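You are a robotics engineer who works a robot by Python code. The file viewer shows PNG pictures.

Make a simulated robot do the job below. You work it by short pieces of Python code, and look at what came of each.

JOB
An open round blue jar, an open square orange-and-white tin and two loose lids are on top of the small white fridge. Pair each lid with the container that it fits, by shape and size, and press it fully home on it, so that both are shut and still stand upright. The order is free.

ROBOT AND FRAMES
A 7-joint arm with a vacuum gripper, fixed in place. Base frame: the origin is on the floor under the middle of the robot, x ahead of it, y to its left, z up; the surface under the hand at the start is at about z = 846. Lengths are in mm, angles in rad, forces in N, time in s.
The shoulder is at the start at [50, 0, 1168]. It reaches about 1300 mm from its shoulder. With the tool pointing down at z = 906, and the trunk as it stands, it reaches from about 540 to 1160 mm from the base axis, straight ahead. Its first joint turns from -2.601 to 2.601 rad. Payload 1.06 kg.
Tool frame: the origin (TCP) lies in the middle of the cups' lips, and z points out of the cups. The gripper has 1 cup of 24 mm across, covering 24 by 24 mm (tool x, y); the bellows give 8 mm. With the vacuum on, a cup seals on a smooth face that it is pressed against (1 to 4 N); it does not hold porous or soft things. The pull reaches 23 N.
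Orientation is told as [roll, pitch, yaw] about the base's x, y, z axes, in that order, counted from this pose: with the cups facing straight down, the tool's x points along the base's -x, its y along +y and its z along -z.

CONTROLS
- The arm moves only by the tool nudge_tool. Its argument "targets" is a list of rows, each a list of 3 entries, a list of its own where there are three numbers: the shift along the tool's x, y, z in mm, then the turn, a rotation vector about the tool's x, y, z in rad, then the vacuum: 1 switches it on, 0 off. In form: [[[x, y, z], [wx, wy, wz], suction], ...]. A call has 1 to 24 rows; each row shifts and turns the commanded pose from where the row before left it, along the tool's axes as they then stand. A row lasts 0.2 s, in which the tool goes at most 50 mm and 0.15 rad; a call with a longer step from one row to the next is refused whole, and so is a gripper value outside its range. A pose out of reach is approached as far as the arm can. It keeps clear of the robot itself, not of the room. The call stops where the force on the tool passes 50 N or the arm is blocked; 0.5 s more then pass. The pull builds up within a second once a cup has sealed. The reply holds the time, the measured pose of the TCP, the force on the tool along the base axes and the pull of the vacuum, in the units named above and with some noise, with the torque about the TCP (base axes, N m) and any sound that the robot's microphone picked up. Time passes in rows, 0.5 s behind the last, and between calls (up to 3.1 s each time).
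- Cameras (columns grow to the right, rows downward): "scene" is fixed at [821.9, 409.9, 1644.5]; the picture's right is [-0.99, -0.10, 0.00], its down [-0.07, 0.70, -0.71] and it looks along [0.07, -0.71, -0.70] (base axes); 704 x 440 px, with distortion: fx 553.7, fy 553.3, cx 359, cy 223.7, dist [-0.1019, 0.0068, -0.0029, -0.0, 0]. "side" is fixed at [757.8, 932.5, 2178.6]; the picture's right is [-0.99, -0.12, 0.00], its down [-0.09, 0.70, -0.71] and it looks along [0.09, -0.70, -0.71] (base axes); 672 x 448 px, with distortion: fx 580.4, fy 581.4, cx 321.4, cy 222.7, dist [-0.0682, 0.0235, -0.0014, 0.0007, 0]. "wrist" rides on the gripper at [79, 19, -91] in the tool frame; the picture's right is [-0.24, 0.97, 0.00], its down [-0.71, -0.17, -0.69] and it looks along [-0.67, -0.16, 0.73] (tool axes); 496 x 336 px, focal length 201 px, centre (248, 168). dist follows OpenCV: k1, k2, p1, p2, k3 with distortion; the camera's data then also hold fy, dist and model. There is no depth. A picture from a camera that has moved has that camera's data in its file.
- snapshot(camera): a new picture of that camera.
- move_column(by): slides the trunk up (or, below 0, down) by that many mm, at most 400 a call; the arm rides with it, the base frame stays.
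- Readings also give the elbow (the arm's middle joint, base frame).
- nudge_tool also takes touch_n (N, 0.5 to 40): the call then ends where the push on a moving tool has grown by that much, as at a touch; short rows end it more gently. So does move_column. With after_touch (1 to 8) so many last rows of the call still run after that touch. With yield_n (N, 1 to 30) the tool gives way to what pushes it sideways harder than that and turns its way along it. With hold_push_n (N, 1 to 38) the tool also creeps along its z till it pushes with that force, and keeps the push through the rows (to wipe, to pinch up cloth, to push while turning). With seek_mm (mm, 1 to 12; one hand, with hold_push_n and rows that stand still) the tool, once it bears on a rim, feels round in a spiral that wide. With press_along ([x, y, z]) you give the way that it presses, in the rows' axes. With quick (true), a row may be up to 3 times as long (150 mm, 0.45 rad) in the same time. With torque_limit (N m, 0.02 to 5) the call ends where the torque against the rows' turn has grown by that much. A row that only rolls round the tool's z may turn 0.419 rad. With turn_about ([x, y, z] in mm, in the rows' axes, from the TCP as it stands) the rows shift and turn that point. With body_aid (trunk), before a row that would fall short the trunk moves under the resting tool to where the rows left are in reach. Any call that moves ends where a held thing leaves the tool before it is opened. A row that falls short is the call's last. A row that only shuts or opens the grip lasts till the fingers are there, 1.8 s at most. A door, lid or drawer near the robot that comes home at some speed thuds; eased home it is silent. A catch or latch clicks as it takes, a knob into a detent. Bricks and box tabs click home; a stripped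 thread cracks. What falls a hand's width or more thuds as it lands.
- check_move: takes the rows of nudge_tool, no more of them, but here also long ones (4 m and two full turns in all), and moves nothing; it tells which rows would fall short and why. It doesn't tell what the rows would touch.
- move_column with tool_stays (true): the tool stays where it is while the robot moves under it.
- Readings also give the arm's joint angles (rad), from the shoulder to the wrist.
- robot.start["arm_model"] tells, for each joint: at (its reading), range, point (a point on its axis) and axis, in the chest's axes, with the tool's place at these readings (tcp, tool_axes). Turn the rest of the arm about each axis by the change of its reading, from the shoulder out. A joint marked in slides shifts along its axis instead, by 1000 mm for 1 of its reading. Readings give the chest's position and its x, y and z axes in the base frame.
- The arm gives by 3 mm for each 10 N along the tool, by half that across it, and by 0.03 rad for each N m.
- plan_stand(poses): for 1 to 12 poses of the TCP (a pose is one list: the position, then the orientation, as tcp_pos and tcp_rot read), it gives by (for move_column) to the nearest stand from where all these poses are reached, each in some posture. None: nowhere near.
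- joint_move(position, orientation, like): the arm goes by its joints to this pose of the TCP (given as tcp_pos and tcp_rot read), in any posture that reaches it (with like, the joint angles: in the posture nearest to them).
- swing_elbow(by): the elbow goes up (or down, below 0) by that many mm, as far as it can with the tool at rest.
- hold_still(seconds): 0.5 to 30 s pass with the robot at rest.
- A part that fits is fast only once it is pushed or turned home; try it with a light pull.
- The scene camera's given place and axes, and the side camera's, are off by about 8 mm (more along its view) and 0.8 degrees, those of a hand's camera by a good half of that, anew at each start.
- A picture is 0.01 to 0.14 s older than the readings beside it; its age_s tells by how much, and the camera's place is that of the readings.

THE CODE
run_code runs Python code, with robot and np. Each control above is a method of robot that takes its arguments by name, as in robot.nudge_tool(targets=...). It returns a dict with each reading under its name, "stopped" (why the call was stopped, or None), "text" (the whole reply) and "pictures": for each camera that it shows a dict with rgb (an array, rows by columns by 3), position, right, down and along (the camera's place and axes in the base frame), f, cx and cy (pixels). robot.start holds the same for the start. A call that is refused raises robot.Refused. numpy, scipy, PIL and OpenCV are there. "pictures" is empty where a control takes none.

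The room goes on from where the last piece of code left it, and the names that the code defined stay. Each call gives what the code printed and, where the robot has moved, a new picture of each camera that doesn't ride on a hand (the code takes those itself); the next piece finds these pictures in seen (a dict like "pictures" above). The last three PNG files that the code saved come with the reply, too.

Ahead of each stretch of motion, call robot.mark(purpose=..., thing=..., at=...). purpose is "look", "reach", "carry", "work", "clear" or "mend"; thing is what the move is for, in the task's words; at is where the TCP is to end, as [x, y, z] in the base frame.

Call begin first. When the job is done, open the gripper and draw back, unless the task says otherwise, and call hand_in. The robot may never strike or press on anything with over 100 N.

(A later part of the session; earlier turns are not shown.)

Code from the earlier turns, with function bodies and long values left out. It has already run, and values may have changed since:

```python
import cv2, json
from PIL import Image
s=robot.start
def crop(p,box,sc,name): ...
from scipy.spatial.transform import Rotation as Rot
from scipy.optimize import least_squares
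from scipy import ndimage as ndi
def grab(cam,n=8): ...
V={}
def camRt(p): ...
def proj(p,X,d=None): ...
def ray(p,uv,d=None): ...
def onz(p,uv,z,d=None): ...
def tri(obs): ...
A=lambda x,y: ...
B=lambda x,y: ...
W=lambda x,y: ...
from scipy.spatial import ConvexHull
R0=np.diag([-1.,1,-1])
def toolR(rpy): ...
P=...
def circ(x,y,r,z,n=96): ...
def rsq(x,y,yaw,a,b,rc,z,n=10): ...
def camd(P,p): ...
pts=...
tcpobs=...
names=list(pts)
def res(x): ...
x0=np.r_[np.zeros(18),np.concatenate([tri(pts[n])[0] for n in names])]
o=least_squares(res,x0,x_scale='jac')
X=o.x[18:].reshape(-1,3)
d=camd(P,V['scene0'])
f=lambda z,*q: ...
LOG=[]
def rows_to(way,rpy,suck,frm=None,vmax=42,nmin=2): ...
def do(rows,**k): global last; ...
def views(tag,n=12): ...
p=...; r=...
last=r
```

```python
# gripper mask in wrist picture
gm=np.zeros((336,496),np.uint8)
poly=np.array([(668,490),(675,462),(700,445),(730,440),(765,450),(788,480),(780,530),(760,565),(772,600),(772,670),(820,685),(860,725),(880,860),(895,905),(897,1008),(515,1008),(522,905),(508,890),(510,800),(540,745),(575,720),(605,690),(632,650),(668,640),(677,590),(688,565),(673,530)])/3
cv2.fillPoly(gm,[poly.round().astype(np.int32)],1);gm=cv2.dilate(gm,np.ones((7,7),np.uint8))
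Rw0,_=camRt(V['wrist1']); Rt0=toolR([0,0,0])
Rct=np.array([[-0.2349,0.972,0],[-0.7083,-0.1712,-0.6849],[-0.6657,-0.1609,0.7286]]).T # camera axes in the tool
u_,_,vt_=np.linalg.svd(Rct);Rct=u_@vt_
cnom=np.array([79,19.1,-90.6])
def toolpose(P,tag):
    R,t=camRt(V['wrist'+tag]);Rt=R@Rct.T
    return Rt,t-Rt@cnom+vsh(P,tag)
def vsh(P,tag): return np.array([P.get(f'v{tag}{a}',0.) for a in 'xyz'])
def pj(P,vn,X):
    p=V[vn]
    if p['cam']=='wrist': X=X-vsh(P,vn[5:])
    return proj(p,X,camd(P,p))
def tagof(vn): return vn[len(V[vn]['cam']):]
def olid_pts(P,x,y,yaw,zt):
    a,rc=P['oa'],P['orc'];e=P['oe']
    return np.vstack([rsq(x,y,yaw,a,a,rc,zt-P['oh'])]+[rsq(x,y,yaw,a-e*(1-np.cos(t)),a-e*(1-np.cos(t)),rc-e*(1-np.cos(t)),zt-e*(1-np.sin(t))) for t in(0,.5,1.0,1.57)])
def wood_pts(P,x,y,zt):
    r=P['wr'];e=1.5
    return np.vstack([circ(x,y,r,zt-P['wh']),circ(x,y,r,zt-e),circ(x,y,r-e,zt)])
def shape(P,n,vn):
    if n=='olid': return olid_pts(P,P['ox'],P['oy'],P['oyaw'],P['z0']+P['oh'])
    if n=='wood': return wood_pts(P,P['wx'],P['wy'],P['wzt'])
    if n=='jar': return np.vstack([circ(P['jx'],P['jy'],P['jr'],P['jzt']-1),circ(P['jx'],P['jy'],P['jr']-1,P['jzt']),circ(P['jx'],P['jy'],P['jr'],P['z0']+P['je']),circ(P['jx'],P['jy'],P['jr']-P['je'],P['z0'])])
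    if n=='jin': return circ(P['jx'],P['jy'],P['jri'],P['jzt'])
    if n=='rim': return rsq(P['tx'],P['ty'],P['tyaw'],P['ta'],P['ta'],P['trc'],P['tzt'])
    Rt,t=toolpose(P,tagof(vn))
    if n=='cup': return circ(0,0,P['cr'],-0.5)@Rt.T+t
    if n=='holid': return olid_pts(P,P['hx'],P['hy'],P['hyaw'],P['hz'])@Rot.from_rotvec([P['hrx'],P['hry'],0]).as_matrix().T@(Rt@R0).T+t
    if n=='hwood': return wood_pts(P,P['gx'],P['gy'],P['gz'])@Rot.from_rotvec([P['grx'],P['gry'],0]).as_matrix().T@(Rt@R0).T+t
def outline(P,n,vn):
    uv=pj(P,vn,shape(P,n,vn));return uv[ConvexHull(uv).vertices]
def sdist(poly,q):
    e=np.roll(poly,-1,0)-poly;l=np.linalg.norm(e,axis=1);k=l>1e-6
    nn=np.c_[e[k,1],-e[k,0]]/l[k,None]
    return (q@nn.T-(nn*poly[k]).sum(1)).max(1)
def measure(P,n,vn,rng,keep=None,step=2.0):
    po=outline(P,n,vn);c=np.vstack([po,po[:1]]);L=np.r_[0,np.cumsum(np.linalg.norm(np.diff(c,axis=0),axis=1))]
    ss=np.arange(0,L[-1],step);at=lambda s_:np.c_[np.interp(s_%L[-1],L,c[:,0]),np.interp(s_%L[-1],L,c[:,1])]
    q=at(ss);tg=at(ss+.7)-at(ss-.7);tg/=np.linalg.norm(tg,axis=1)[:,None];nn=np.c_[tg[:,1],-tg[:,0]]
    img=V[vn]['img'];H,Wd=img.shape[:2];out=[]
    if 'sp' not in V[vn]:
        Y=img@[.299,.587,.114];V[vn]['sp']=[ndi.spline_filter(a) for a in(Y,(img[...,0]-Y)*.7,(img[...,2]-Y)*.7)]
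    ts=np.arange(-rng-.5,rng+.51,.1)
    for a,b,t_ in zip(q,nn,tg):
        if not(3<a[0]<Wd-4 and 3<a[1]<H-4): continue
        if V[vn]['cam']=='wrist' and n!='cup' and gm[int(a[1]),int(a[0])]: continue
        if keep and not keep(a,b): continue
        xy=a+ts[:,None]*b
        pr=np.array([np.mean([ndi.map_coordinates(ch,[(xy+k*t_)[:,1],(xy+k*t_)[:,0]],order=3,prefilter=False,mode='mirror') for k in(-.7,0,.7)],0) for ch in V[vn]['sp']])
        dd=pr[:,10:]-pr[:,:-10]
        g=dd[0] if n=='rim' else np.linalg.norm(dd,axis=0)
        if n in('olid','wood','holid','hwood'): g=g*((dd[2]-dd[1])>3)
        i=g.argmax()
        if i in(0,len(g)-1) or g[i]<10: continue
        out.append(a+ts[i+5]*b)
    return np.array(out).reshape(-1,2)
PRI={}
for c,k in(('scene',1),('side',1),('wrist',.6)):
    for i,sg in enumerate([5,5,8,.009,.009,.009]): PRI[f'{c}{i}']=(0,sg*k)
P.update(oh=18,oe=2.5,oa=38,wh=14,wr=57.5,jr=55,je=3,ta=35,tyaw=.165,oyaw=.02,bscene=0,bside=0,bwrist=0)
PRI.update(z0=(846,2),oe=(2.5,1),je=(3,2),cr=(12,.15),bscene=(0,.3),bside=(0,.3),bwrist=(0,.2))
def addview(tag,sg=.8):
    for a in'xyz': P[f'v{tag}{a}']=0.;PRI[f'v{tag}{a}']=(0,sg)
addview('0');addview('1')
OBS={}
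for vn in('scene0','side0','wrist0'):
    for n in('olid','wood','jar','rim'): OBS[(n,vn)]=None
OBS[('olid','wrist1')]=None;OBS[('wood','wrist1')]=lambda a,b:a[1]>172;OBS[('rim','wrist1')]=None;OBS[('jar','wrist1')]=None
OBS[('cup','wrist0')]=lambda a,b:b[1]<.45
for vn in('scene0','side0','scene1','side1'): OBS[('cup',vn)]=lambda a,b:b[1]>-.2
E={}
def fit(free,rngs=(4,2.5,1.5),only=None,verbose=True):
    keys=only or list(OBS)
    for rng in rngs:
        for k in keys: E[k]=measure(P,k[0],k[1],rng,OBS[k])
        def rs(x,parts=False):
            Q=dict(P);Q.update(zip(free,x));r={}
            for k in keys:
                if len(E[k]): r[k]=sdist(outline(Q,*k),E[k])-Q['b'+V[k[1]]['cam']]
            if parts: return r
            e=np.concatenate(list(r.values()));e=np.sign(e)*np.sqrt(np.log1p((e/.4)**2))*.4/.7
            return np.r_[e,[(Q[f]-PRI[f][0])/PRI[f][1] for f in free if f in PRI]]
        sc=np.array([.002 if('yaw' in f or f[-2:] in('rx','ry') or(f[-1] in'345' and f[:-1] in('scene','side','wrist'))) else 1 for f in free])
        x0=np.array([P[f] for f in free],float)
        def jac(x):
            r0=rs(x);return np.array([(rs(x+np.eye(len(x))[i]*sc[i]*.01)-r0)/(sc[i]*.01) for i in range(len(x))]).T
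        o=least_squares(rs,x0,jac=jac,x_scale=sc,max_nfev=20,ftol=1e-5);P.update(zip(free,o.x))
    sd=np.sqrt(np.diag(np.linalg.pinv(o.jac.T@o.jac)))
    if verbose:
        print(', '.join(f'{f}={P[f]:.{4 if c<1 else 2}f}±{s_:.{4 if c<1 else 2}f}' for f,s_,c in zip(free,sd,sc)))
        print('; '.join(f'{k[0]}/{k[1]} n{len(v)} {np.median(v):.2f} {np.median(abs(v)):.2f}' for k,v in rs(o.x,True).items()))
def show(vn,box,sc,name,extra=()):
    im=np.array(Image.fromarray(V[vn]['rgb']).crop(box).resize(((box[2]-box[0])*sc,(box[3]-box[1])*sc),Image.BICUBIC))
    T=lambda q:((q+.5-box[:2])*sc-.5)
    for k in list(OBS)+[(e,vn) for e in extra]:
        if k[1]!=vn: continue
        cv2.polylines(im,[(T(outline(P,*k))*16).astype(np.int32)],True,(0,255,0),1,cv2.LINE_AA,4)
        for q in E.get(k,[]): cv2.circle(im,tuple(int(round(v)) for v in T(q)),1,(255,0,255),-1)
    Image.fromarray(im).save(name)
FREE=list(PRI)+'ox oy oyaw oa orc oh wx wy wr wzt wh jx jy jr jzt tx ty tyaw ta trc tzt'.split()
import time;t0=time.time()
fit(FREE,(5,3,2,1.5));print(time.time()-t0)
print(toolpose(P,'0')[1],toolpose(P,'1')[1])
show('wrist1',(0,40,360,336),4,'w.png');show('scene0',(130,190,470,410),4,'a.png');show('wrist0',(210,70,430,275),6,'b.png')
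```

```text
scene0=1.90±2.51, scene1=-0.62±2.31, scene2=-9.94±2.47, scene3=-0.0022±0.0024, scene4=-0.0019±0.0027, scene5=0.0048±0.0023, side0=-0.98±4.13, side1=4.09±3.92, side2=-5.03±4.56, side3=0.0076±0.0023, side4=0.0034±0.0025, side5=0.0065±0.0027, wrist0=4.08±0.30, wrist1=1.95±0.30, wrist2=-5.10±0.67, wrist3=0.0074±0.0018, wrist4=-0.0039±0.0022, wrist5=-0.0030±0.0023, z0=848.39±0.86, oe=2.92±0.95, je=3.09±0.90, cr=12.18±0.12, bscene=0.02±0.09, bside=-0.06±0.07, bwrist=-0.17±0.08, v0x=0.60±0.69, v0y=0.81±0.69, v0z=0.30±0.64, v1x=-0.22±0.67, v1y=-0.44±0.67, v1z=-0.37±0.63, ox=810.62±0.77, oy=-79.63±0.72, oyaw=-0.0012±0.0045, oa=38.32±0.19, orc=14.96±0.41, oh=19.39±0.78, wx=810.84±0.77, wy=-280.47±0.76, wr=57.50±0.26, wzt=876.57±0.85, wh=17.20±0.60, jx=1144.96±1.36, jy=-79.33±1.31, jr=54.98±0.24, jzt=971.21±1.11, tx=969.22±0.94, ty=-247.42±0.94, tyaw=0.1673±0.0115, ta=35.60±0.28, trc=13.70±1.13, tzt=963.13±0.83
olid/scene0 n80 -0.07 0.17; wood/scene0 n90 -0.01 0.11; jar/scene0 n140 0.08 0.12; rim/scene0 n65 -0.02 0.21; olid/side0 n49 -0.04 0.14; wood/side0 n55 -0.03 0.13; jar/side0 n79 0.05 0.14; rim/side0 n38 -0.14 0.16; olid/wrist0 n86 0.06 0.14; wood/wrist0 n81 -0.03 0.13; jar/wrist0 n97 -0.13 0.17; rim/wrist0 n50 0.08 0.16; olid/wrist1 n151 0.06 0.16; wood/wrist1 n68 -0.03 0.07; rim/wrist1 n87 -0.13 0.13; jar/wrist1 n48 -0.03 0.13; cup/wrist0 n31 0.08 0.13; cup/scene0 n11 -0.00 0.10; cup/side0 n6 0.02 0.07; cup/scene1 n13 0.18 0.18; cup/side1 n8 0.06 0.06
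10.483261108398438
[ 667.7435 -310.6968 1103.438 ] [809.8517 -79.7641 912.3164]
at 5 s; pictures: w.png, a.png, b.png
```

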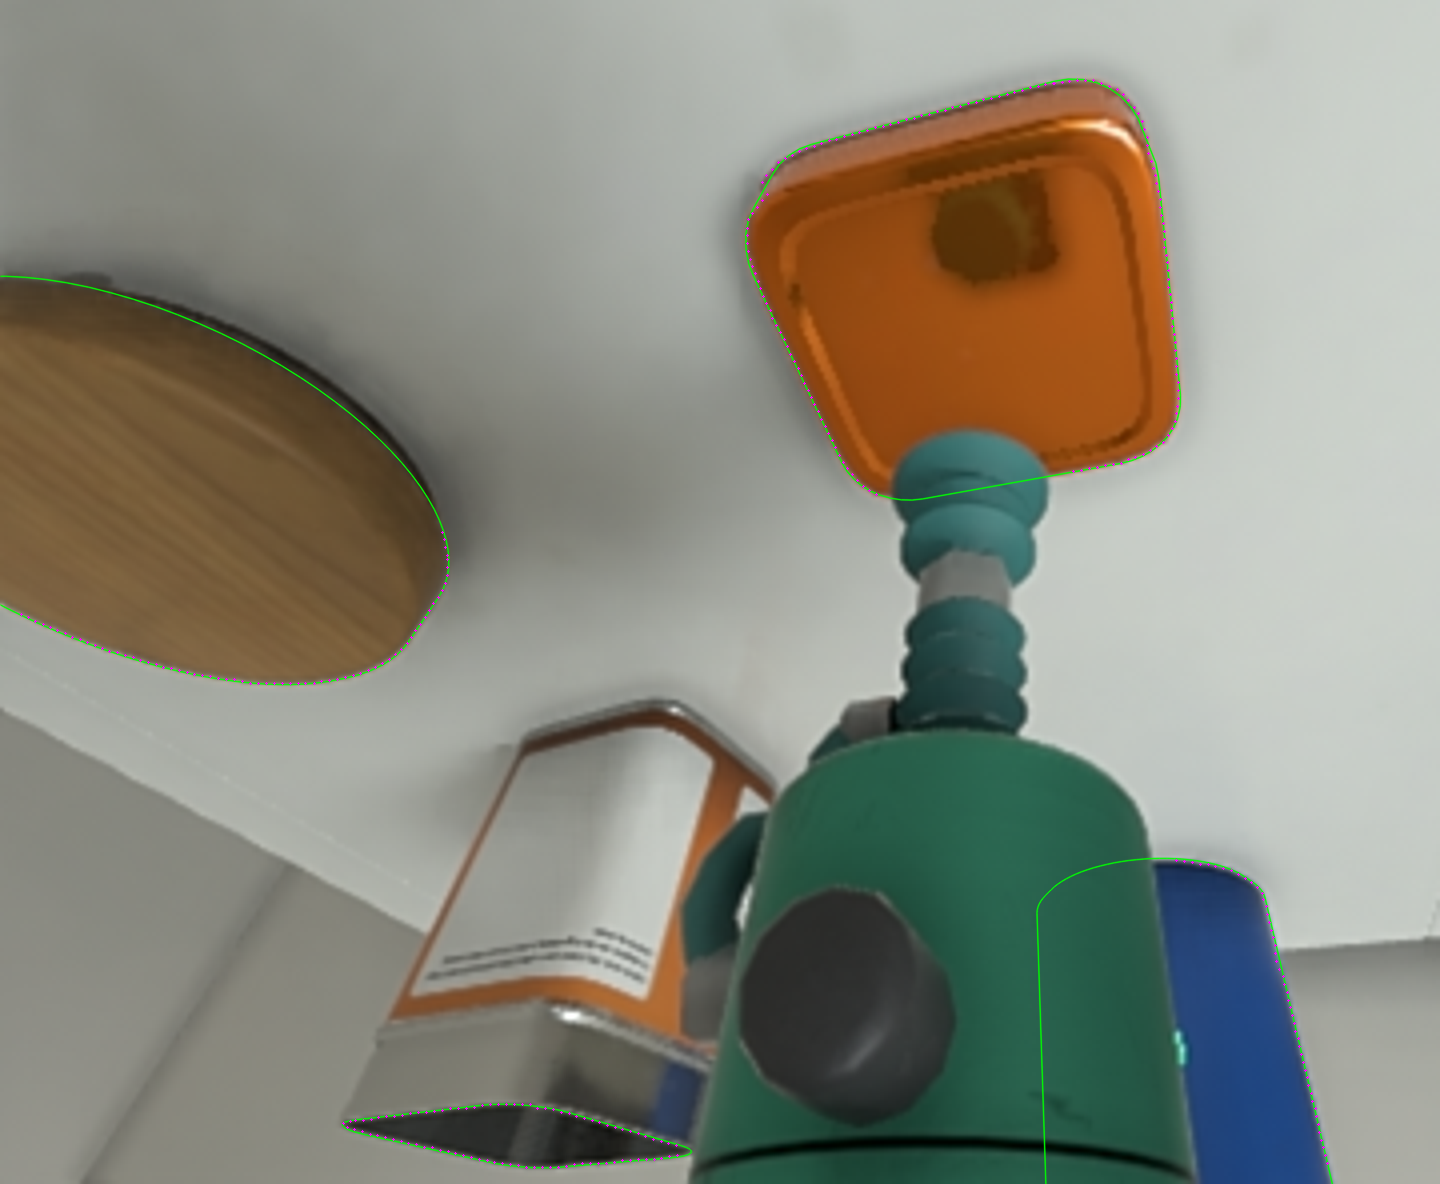

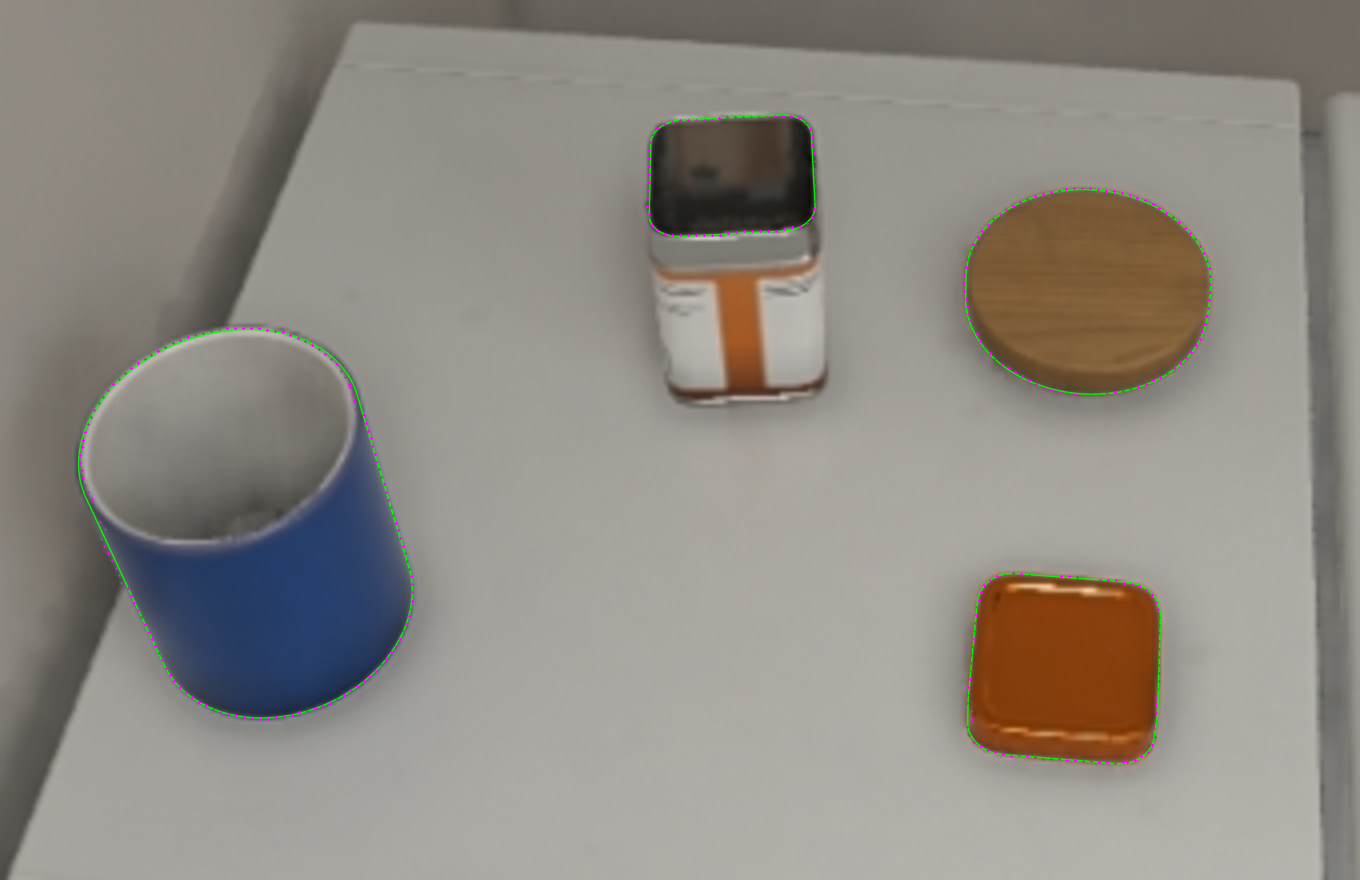

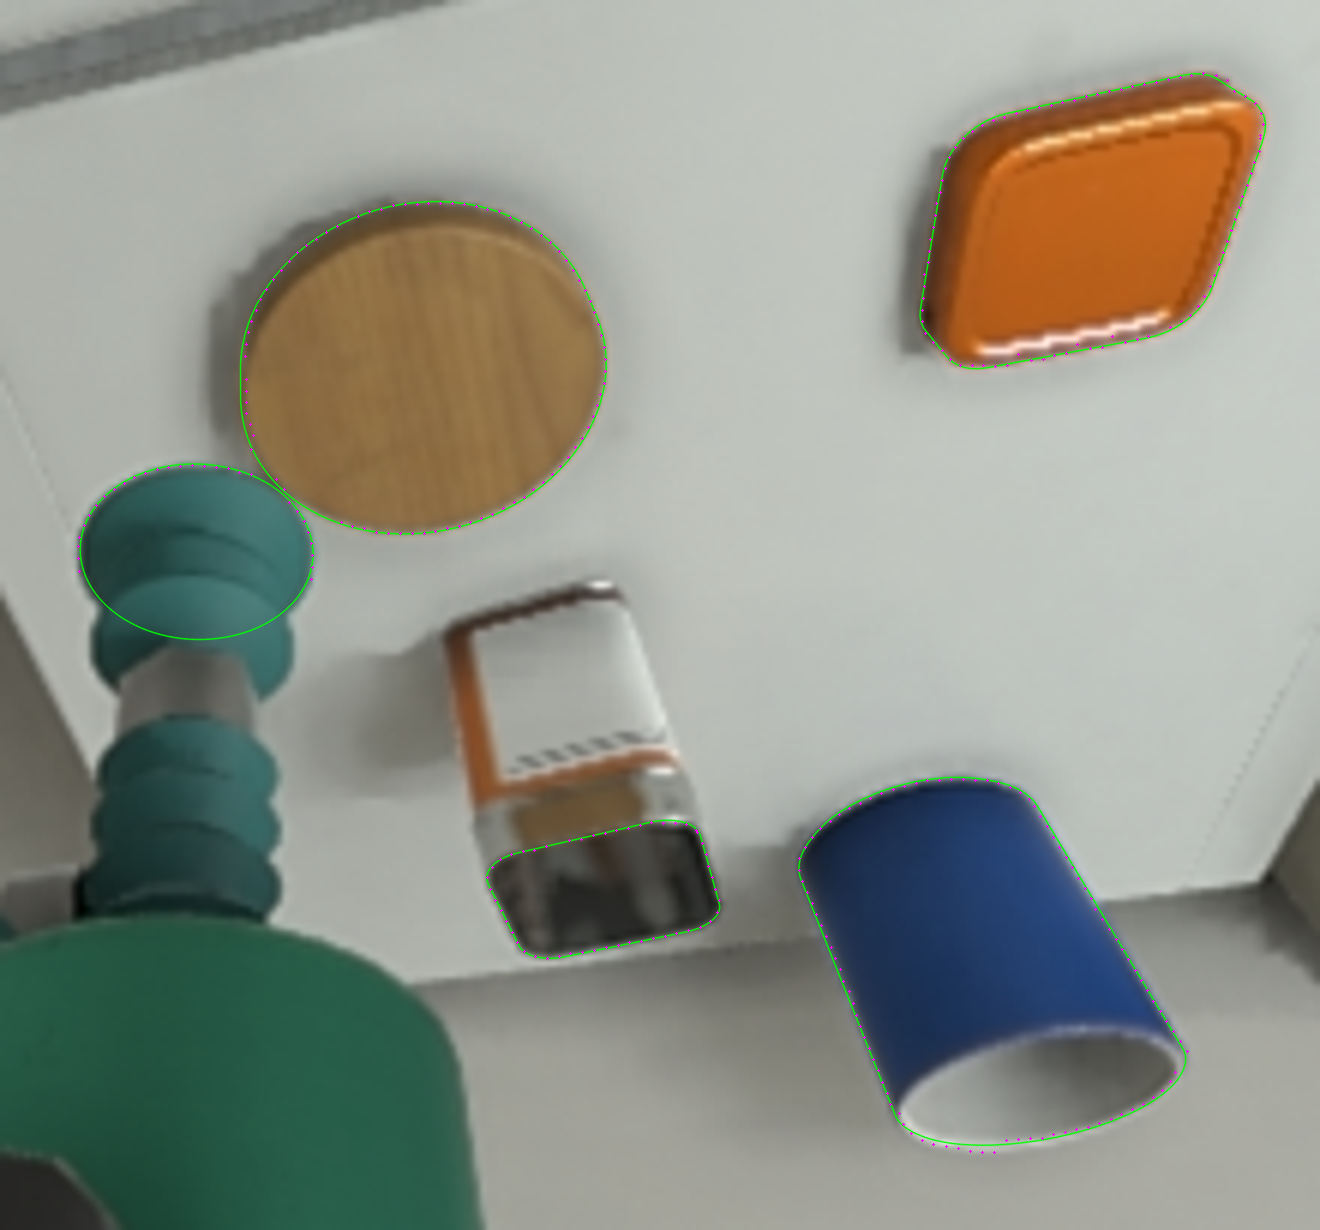

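```python
robot.mark(purpose='reach',thing='square orange lid',at=[810,-80,863])
rows=[[[-.2,.1,d],[0,0,0],0] for d in(9,9,9,9)]+[[[0,0,d],[0,0,0],1] for d in(4,3,3,2,2,2,2,2,2,2)]
do(rows,touch_n=3)
views('2');addview('2')
print(toolpose(P,'2')[1])
crop(V['wrist2'],(0,0,496,336),3,'w.png')
```

```text
t: 7.6
tcp_pos: [809.0, -79.8, 868.0]
tcp_rot: [-0.001, -0.002, 0.001]
ft_force: [-0.6, 0.9, -0.6]
torque: [-0.01, -0.02, 0.01]
pull: 23.3
joint angles: [0.105, 1.431, 0.154, 0.138, 0.0, -1.431, -0.105]
elbow: [713.9, -66.0, 1075.3]
joints allow a turn about the tool's z of: [2.967, -2.793]
trunk travel left (down, up): [-664.0, 46.0]
chest position: [-1.0, 0.2, 1168.2]
chest axes: [[1.0, 0.0, 0.0001], [0.0, 1.0, -0.0001], [-0.0001, 0.0001, 1.0]]
stopped in row 10: the force on the tool changed by as much as was asked; the commanded pose now lies on the row's line, as far along as the tool got
[809.4908 -79.4519 866.8691]
at 8 s; pictures: scene, side, w.png
```

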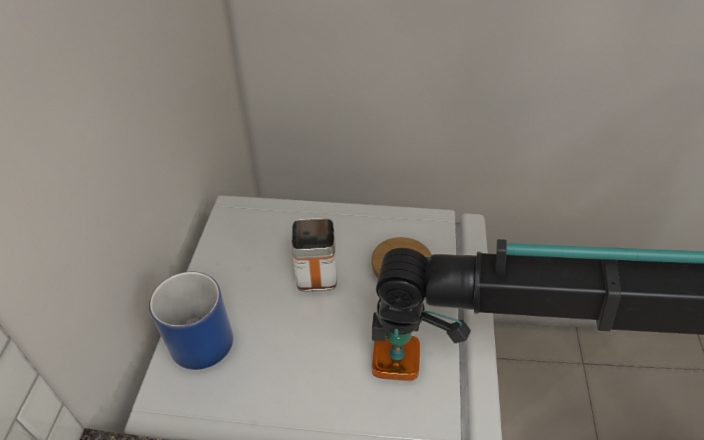

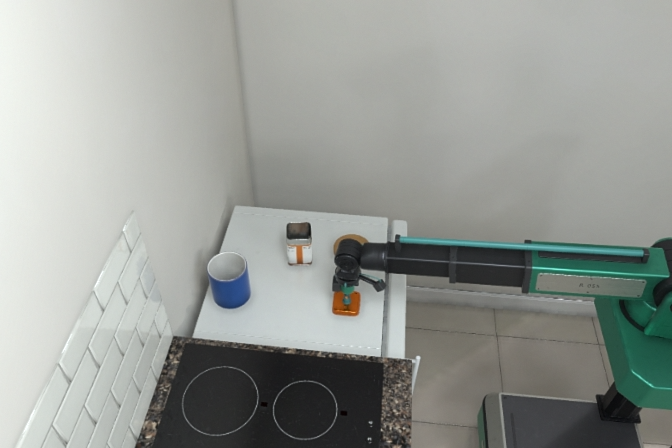

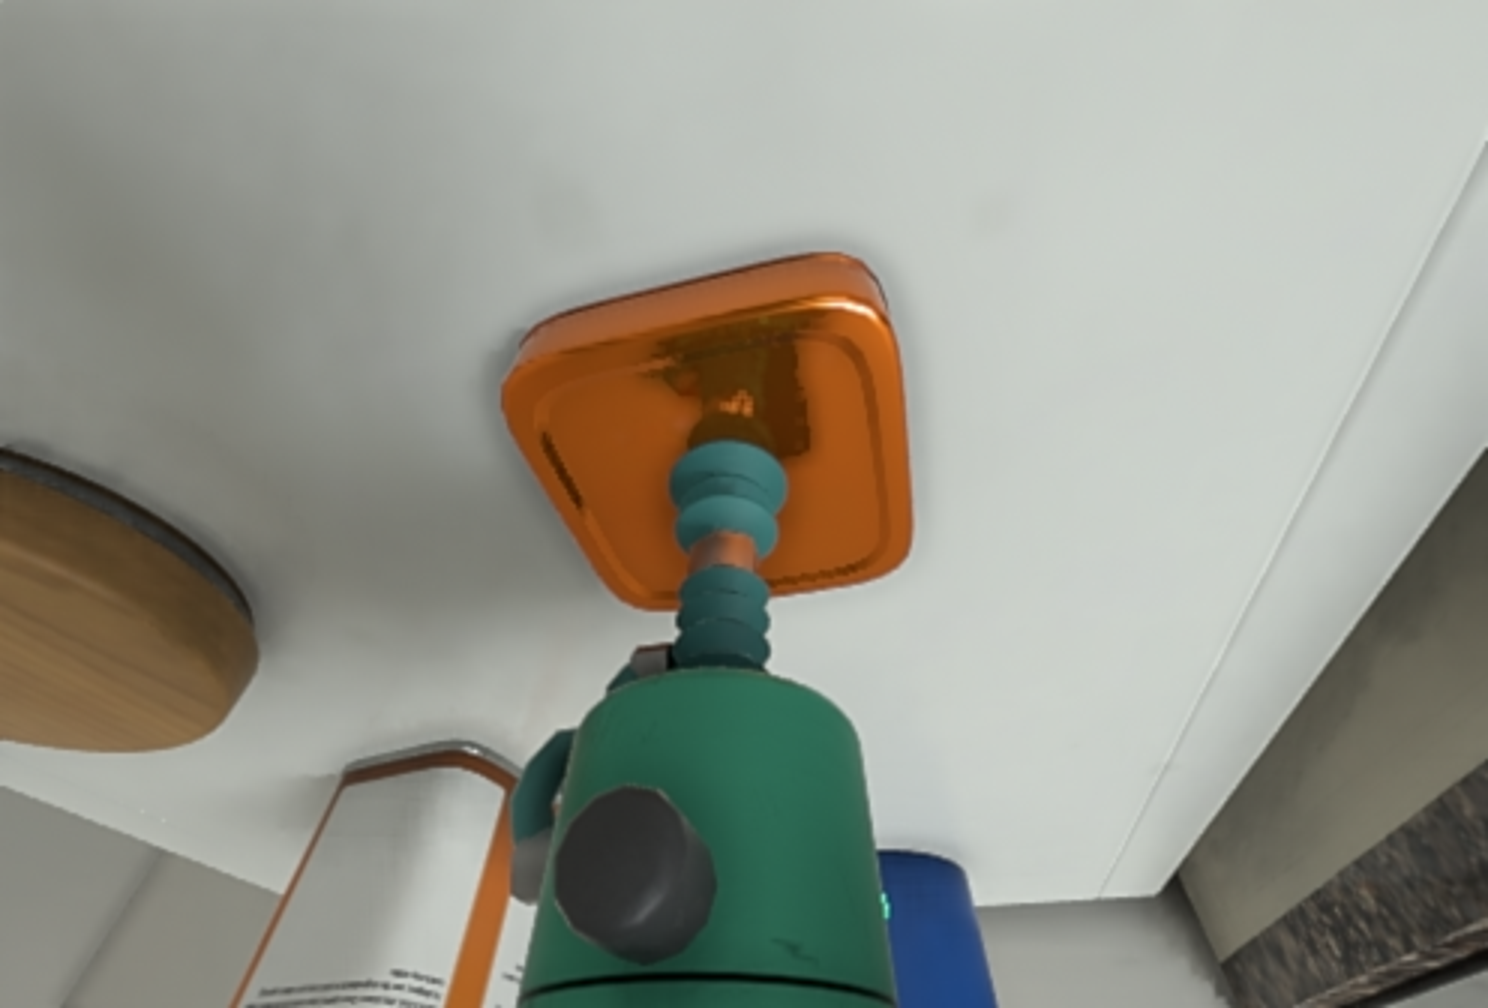

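```python
robot.mark(purpose='carry',thing='square orange lid',at=[968,-248,1025])
do(rows_to([[809,-80,1000],[880,-155,1050],[968,-247.8,1025]],[-.001,-.002,.169],1,vmax=36))
views('3');addview('3')
print(toolpose(P,'3')[1])
crop(V['wrist3'],(0,0,496,336),3,'w.png')
```

```text
t: 10.9
tcp_pos: [970.0, -247.6, 1023.8]
tcp_rot: [-0.001, 0.002, 0.161]
ft_force: [-1.0, -0.7, -0.3]
torque: [-0.03, 0.0, -0.03]
pull: 22.9
joint angles: [0.264, 1.621, 0.244, 0.23, -0.002, -1.623, -0.426]
elbow: [874.5, -222.0, 1212.1]
joints allow a turn about the tool's z of: [3.316, -2.443]
trunk travel left (down, up): [-664.0, 46.0]
chest position: [-0.9, 0.1, 1168.3]
chest axes: [[1.0, 0.0, 0.0], [0.0, 1.0, 0.0], [0.0, 0.0, 1.0]]
[ 970.4418 -247.8919 1022.9164]
at 11 s; pictures: scene, side, w.png
```

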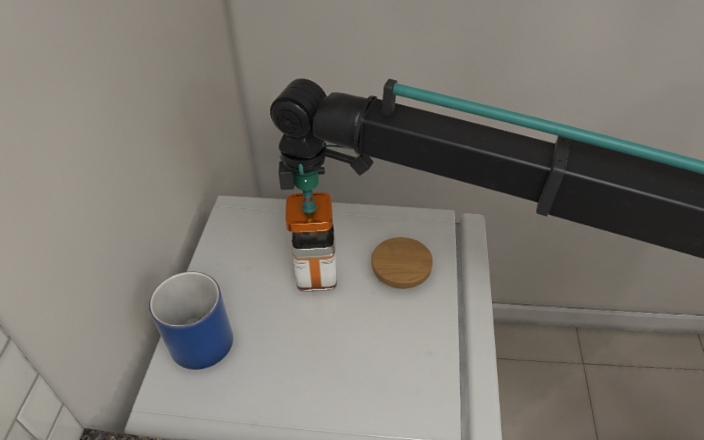

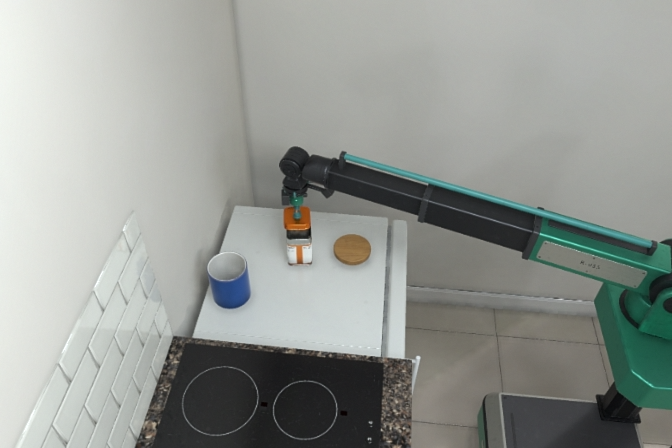

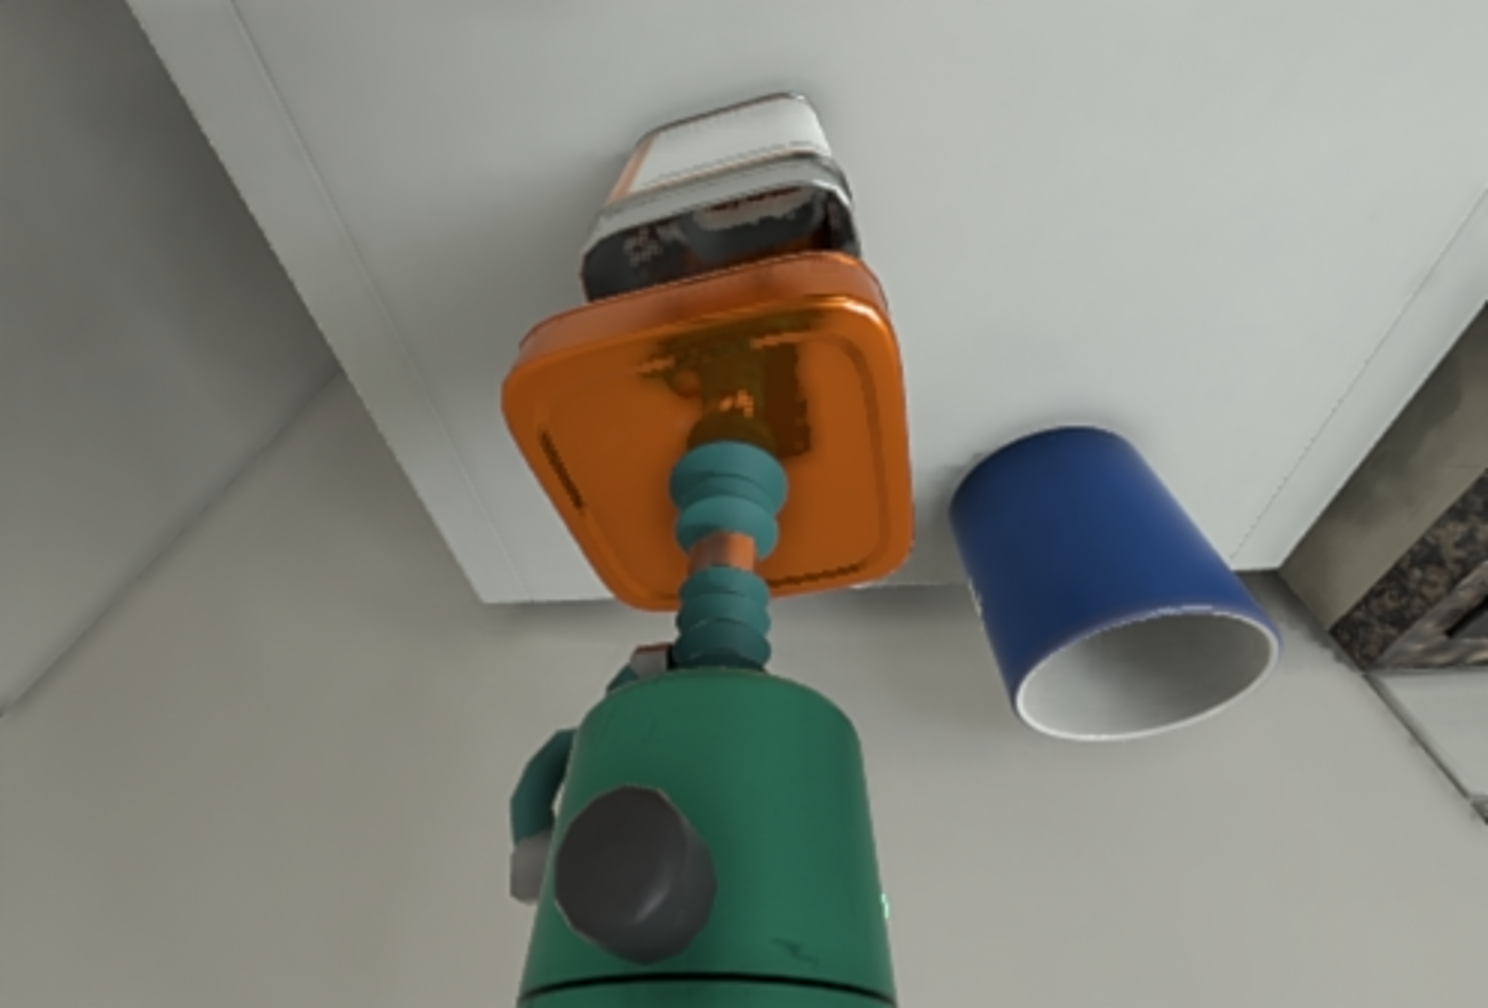

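```python
for t in '0123':
    Rt,tp=toolpose(P,t);print(t,Rot.from_matrix(Rt@R0).as_euler('xyz'),V['wrist'+t]['rd']['tcp_rot'],tp-vsh(P,t)-V['wrist'+t]['rd']['tcp_pos'])
P.update(hx=1.,hy=0.,hyaw=0.,hz=1.,hrx=0.,hry=0.)
PRI.update(hrx=(0,.003),hry=(0,.003))
def outside(n,vn,m=2.5):
    return lambda a,b: sdist(outline(P,n,vn),a[None])[0]>m
OBS[('olid','wrist2')]=None;OBS[('wood','wrist2')]=lambda a,b:a[1]>212;OBS[('jar','wrist2')]=None
for c in('scene','side','wrist'):
    OBS[('holid',c+'3')]=None if c=='wrist' else (lambda a,b:b[1]>-.9)
OBS[('rim','wrist3')]=outside('holid','wrist3');OBS[('jar','wrist3')]=None
GEO='ox oy oyaw oa orc oh wx wy wr wzt wh jx jy jr jzt tx ty tyaw ta trc tzt hx hy hyaw hz'.split()
fit(list(PRI)+GEO,(3,2,1.5))
def lidstate(tag):
    Rt,t=toolpose(P,tag);c=t+Rt@R0@[P['hx'],P['hy'],P['hz']-P['oh']];yaw=Rot.from_matrix(Rt@R0).as_euler('xyz')[2]+P['hyaw']
    print('tin - lid bottom',np.array([P['tx'],P['ty'],P['tzt']])-c,'dyaw',P['tyaw']-yaw)
lidstate('3')
show('wrist3',(150,20,330,215),7,'w.png');show('scene3',(270,180,360,300),10,'a.png');show('wrist3',(300,130,440,260),8,'b.png')
```

```text
0 [ 0.0003 -0.0006 -0.0005] [-0.001, -0.002, 0.001] [-1.1564 -1.2079 -0.4603]
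1 [-0.0003  0.0003  0.    ] [-0.001, -0.002, 0.001] [ 0.8745  1.1719 -1.5163]
2 [-0.0009 -0.0007  0.0016] [-0.001, -0.002, 0.001] [ 0.4908  0.3481 -1.1309]
3 [-0.0005  0.0025  0.1632] [-0.001, 0.002, 0.161] [ 0.4418 -0.2919 -0.8836]
scene0=0.15±2.31, scene1=-0.38±2.15, scene2=-9.18±1.94, scene3=-0.0022±0.0023, scene4=0.0001±0.0025, scene5=0.0042±0.0019, side0=-1.43±3.99, side1=4.29±3.71, side2=-4.47±3.72, side3=0.0077±0.0022, side4=0.0039±0.0024, side5=0.0067±0.0022, wrist0=4.27±0.26, wrist1=2.15±0.26, wrist2=-5.01±0.63, wrist3=0.0087±0.0014, wrist4=-0.0052±0.0018, wrist5=-0.0022±0.0018, z0=848.42±0.68, oe=3.26±0.68, je=2.49±0.69, cr=12.18±0.12, bscene=-0.04±0.08, bside=-0.09±0.06, bwrist=-0.21±0.07, v0x=0.61±0.60, v0y=1.24±0.60, v0z=0.26±0.55, v1x=-0.39±0.45, v1y=-0.37±0.45, v1z=-0.30±0.45, v2x=-0.15±0.47, v2y=0.43±0.46, v2z=0.06±0.48, v3x=0.93±0.54, v3y=-0.11±0.57, v3z=0.22±0.51, hrx=-0.0009±0.0026, hry=0.0001±0.0026, ox=810.52±0.56, oy=-79.64±0.50, oyaw=-0.0012±0.0033, oa=38.44±0.15, orc=15.22±0.23, oh=19.32±0.39, wx=810.44±0.60, wy=-280.27±0.57, wr=57.54±0.22, wzt=876.71±0.67, wh=17.14±0.42, jx=1144.62±0.94, jy=-79.75±0.87, jr=55.18±0.19, jzt=970.15±0.84, tx=968.97±0.65, ty=-247.17±0.60, tyaw=0.1623±0.0059, ta=35.60±0.20, trc=13.06±0.54, tzt=963.00±0.67, hx=0.76±0.35, hy=-0.60±0.20, hyaw=-0.0010±0.0041, hz=0.97±0.62
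olid/scene0 n80 -0.06 0.16; wood/scene0 n90 0.05 0.15; jar/scene0 n139 0.04 0.16; rim/scene0 n65 -0.05 0.16; olid/side0 n49 -0.01 0.11; wood/side0 n55 0.00 0.10; jar/side0 n79 -0.01 0.12; rim/side0 n39 -0.20 0.22; olid/wrist0 n86 0.01 0.11; wood/wrist0 n81 -0.07 0.12; jar/wrist0 n97 -0.09 0.19; rim/wrist0 n50 0.02 0.15; olid/wrist1 n151 0.02 0.12; wood/wrist1 n69 -0.09 0.09; rim/wrist1 n87 -0.09 0.11; jar/wrist1 n48 -0.09 0.10; cup/wrist0 n32 0.11 0.19; cup/scene0 n11 0.05 0.07; cup/side0 n6 0.00 0.05; cup/scene1 n13 0.22 0.22; cup/side1 n8 0.09 0.10; olid/wrist2 n190 0.00 0.12; wood/wrist2 n53 0.09 0.11; jar/wrist2 n35 0.21 0.38; holid/scene3 n60 0.04 0.15; holid/side3 n35 0.01 0.19; holid/wrist3 n190 0.10 0.20; rim/wrist3 n60 0.02 0.13; jar/wrist3 n156 0.01 0.11
tin - lid bottom [ -3.205    1.3145 -41.7757] dyaw 9.412985925980055e-05
at 11 s; pictures: w.png, a.png, b.png
```

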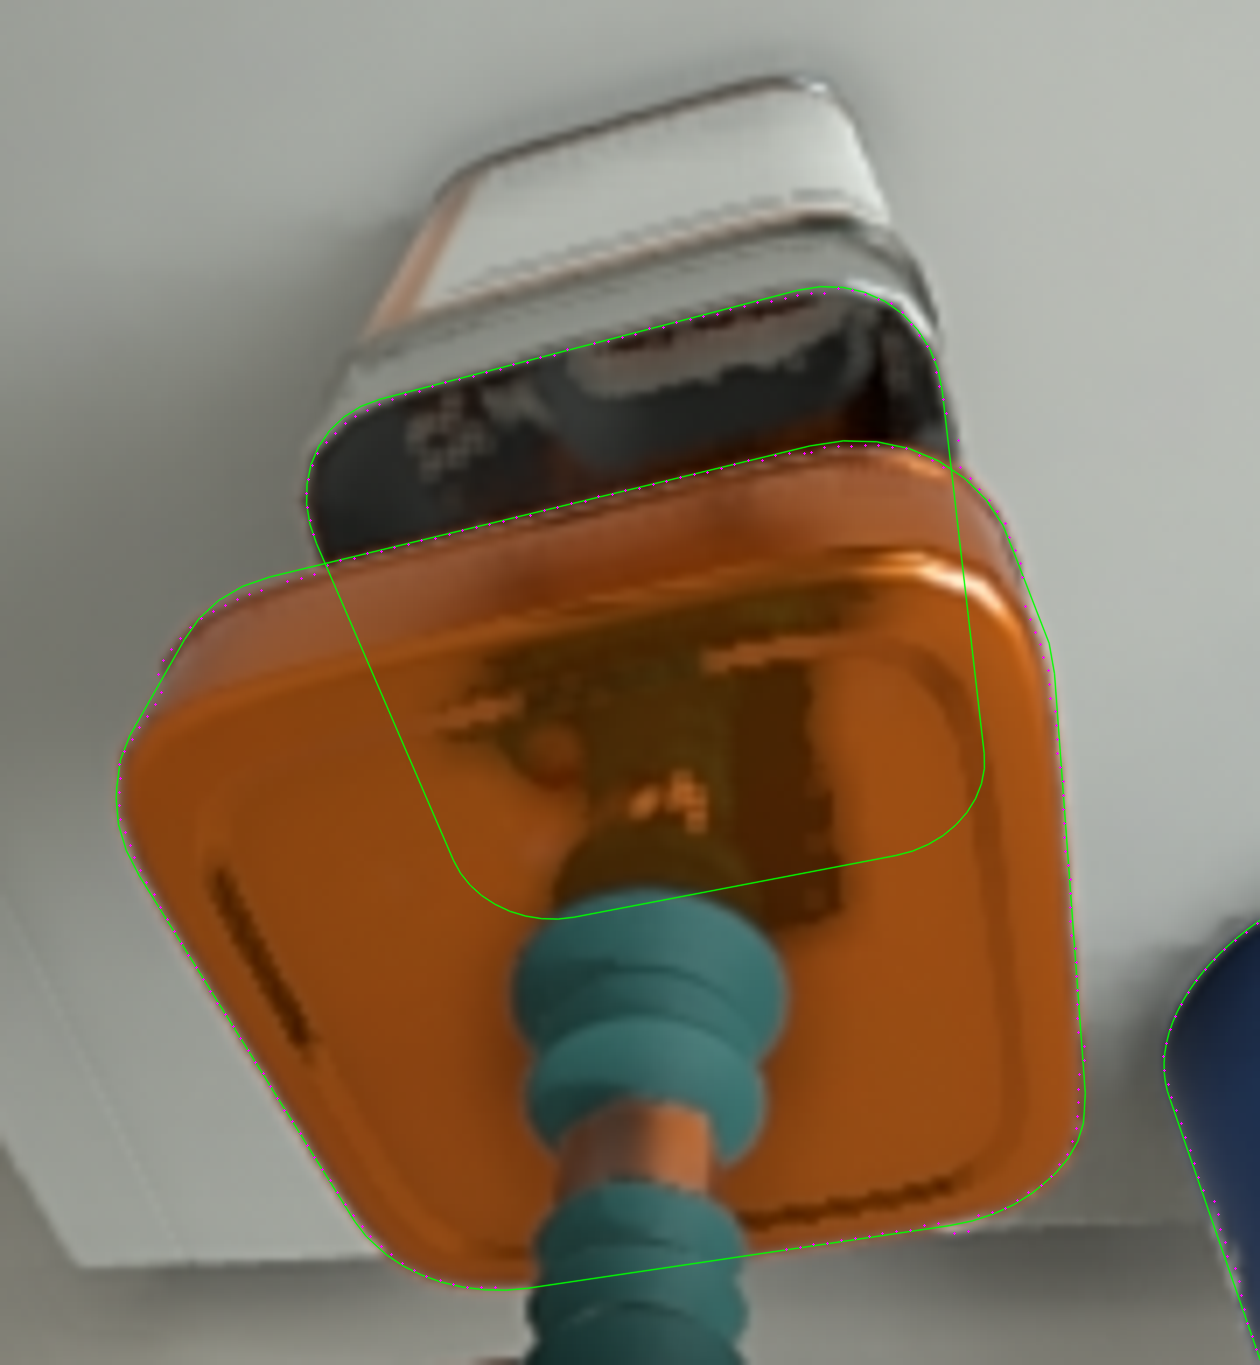

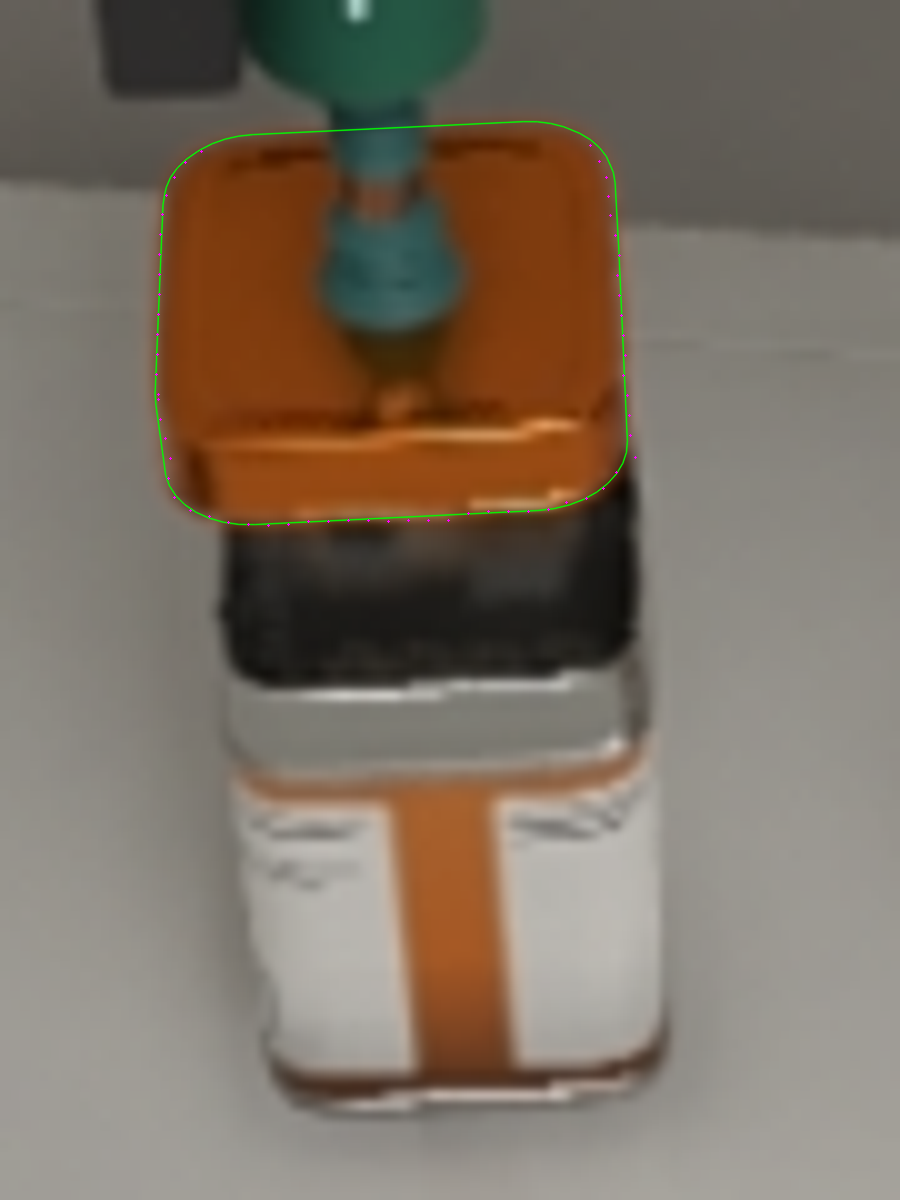

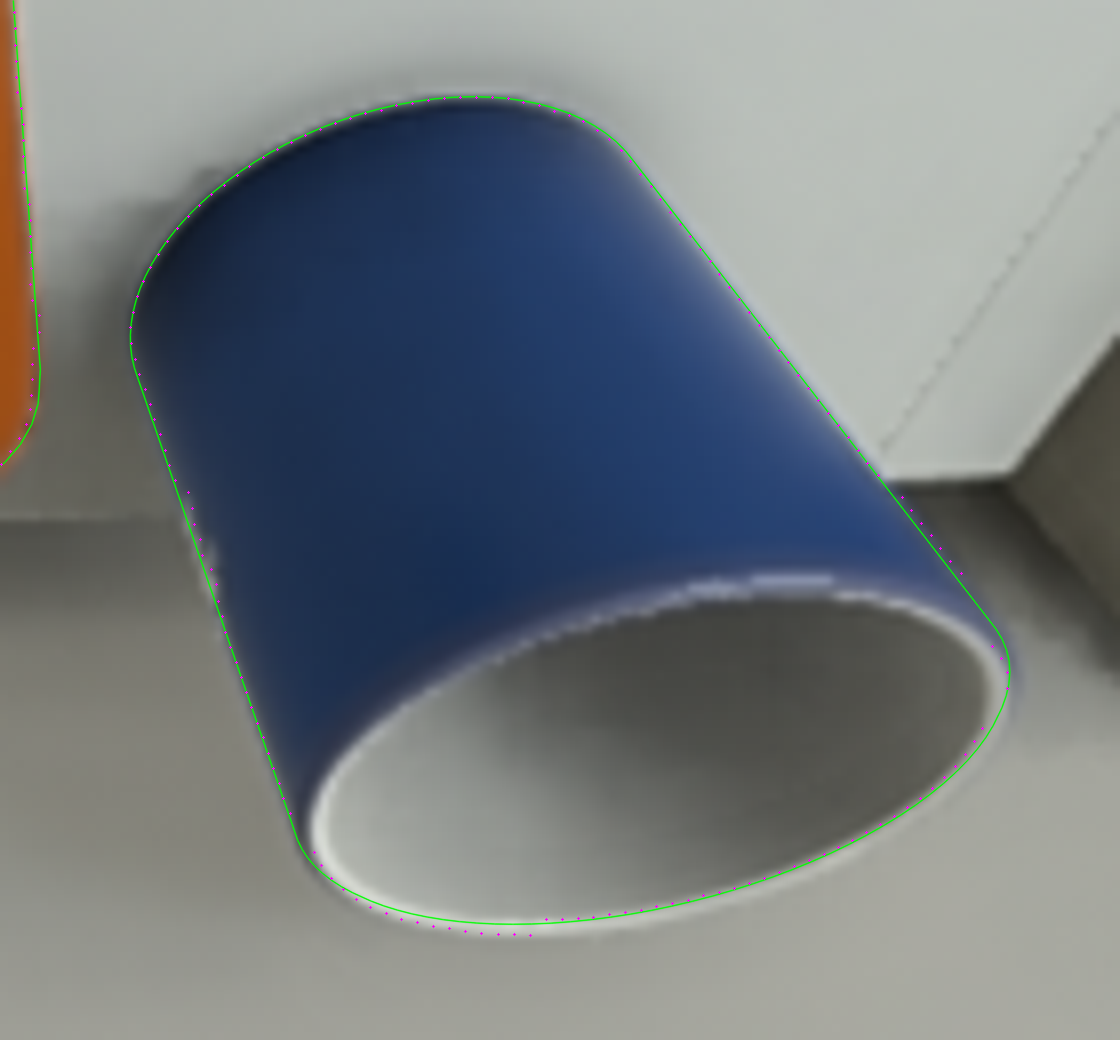

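```python
tgt=np.array(last['tcp_pos'])+[-3.1,1.3,-36.5]
robot.mark(purpose='carry',thing='square orange lid',at=tgt.round(1).tolist())
do(rows_to([tgt+[0,0,15],tgt],[-.001,0.0,.161],1,vmax=15))
views('4');addview('4')
for c in('scene','side','wrist'):
    OBS[('holid',c+'4')]=None if c=='wrist' else (lambda a,b:b[1]>-.9)
OBS[('jar','wrist4')]=None
print(toolpose(P,'4')[1]);lidstate('4')
show('wrist4',(150,20,330,215),7,'w.png',['rim']);crop(V['scene4'],(270,190,360,300),10,'a.png');crop(V['side4'],(270,200,330,270),14,'b.png')
```

```text
t: 12.0
tcp_pos: [966.3, -247.3, 988.0]
tcp_rot: [-0.001, 0.002, 0.161]
ft_force: [1.2, 0.4, -0.2]
torque: [-0.03, 0.0, -0.01]
pull: 22.8
joint angles: [0.264, 1.585, 0.243, 0.227, -0.002, -1.587, -0.426]
elbow: [867.9, -221.6, 1177.5]
joints allow a turn about the tool's z of: [3.316, -2.443]
trunk travel left (down, up): [-664.0, 46.0]
chest position: [-1.0, 0.2, 1168.3]
chest axes: [[1.0, 0.0, 0.0001], [0.0, 1.0, -0.0001], [-0.0001, 0.0001, 1.0]]
[ 964.4443 -245.9038  986.5238]
tin - lid bottom [ 3.7391 -0.7894 -5.163 ] dyaw -0.0005723033113246845
at 12 s; pictures: scene, side, w.png, a.png, b.png
```

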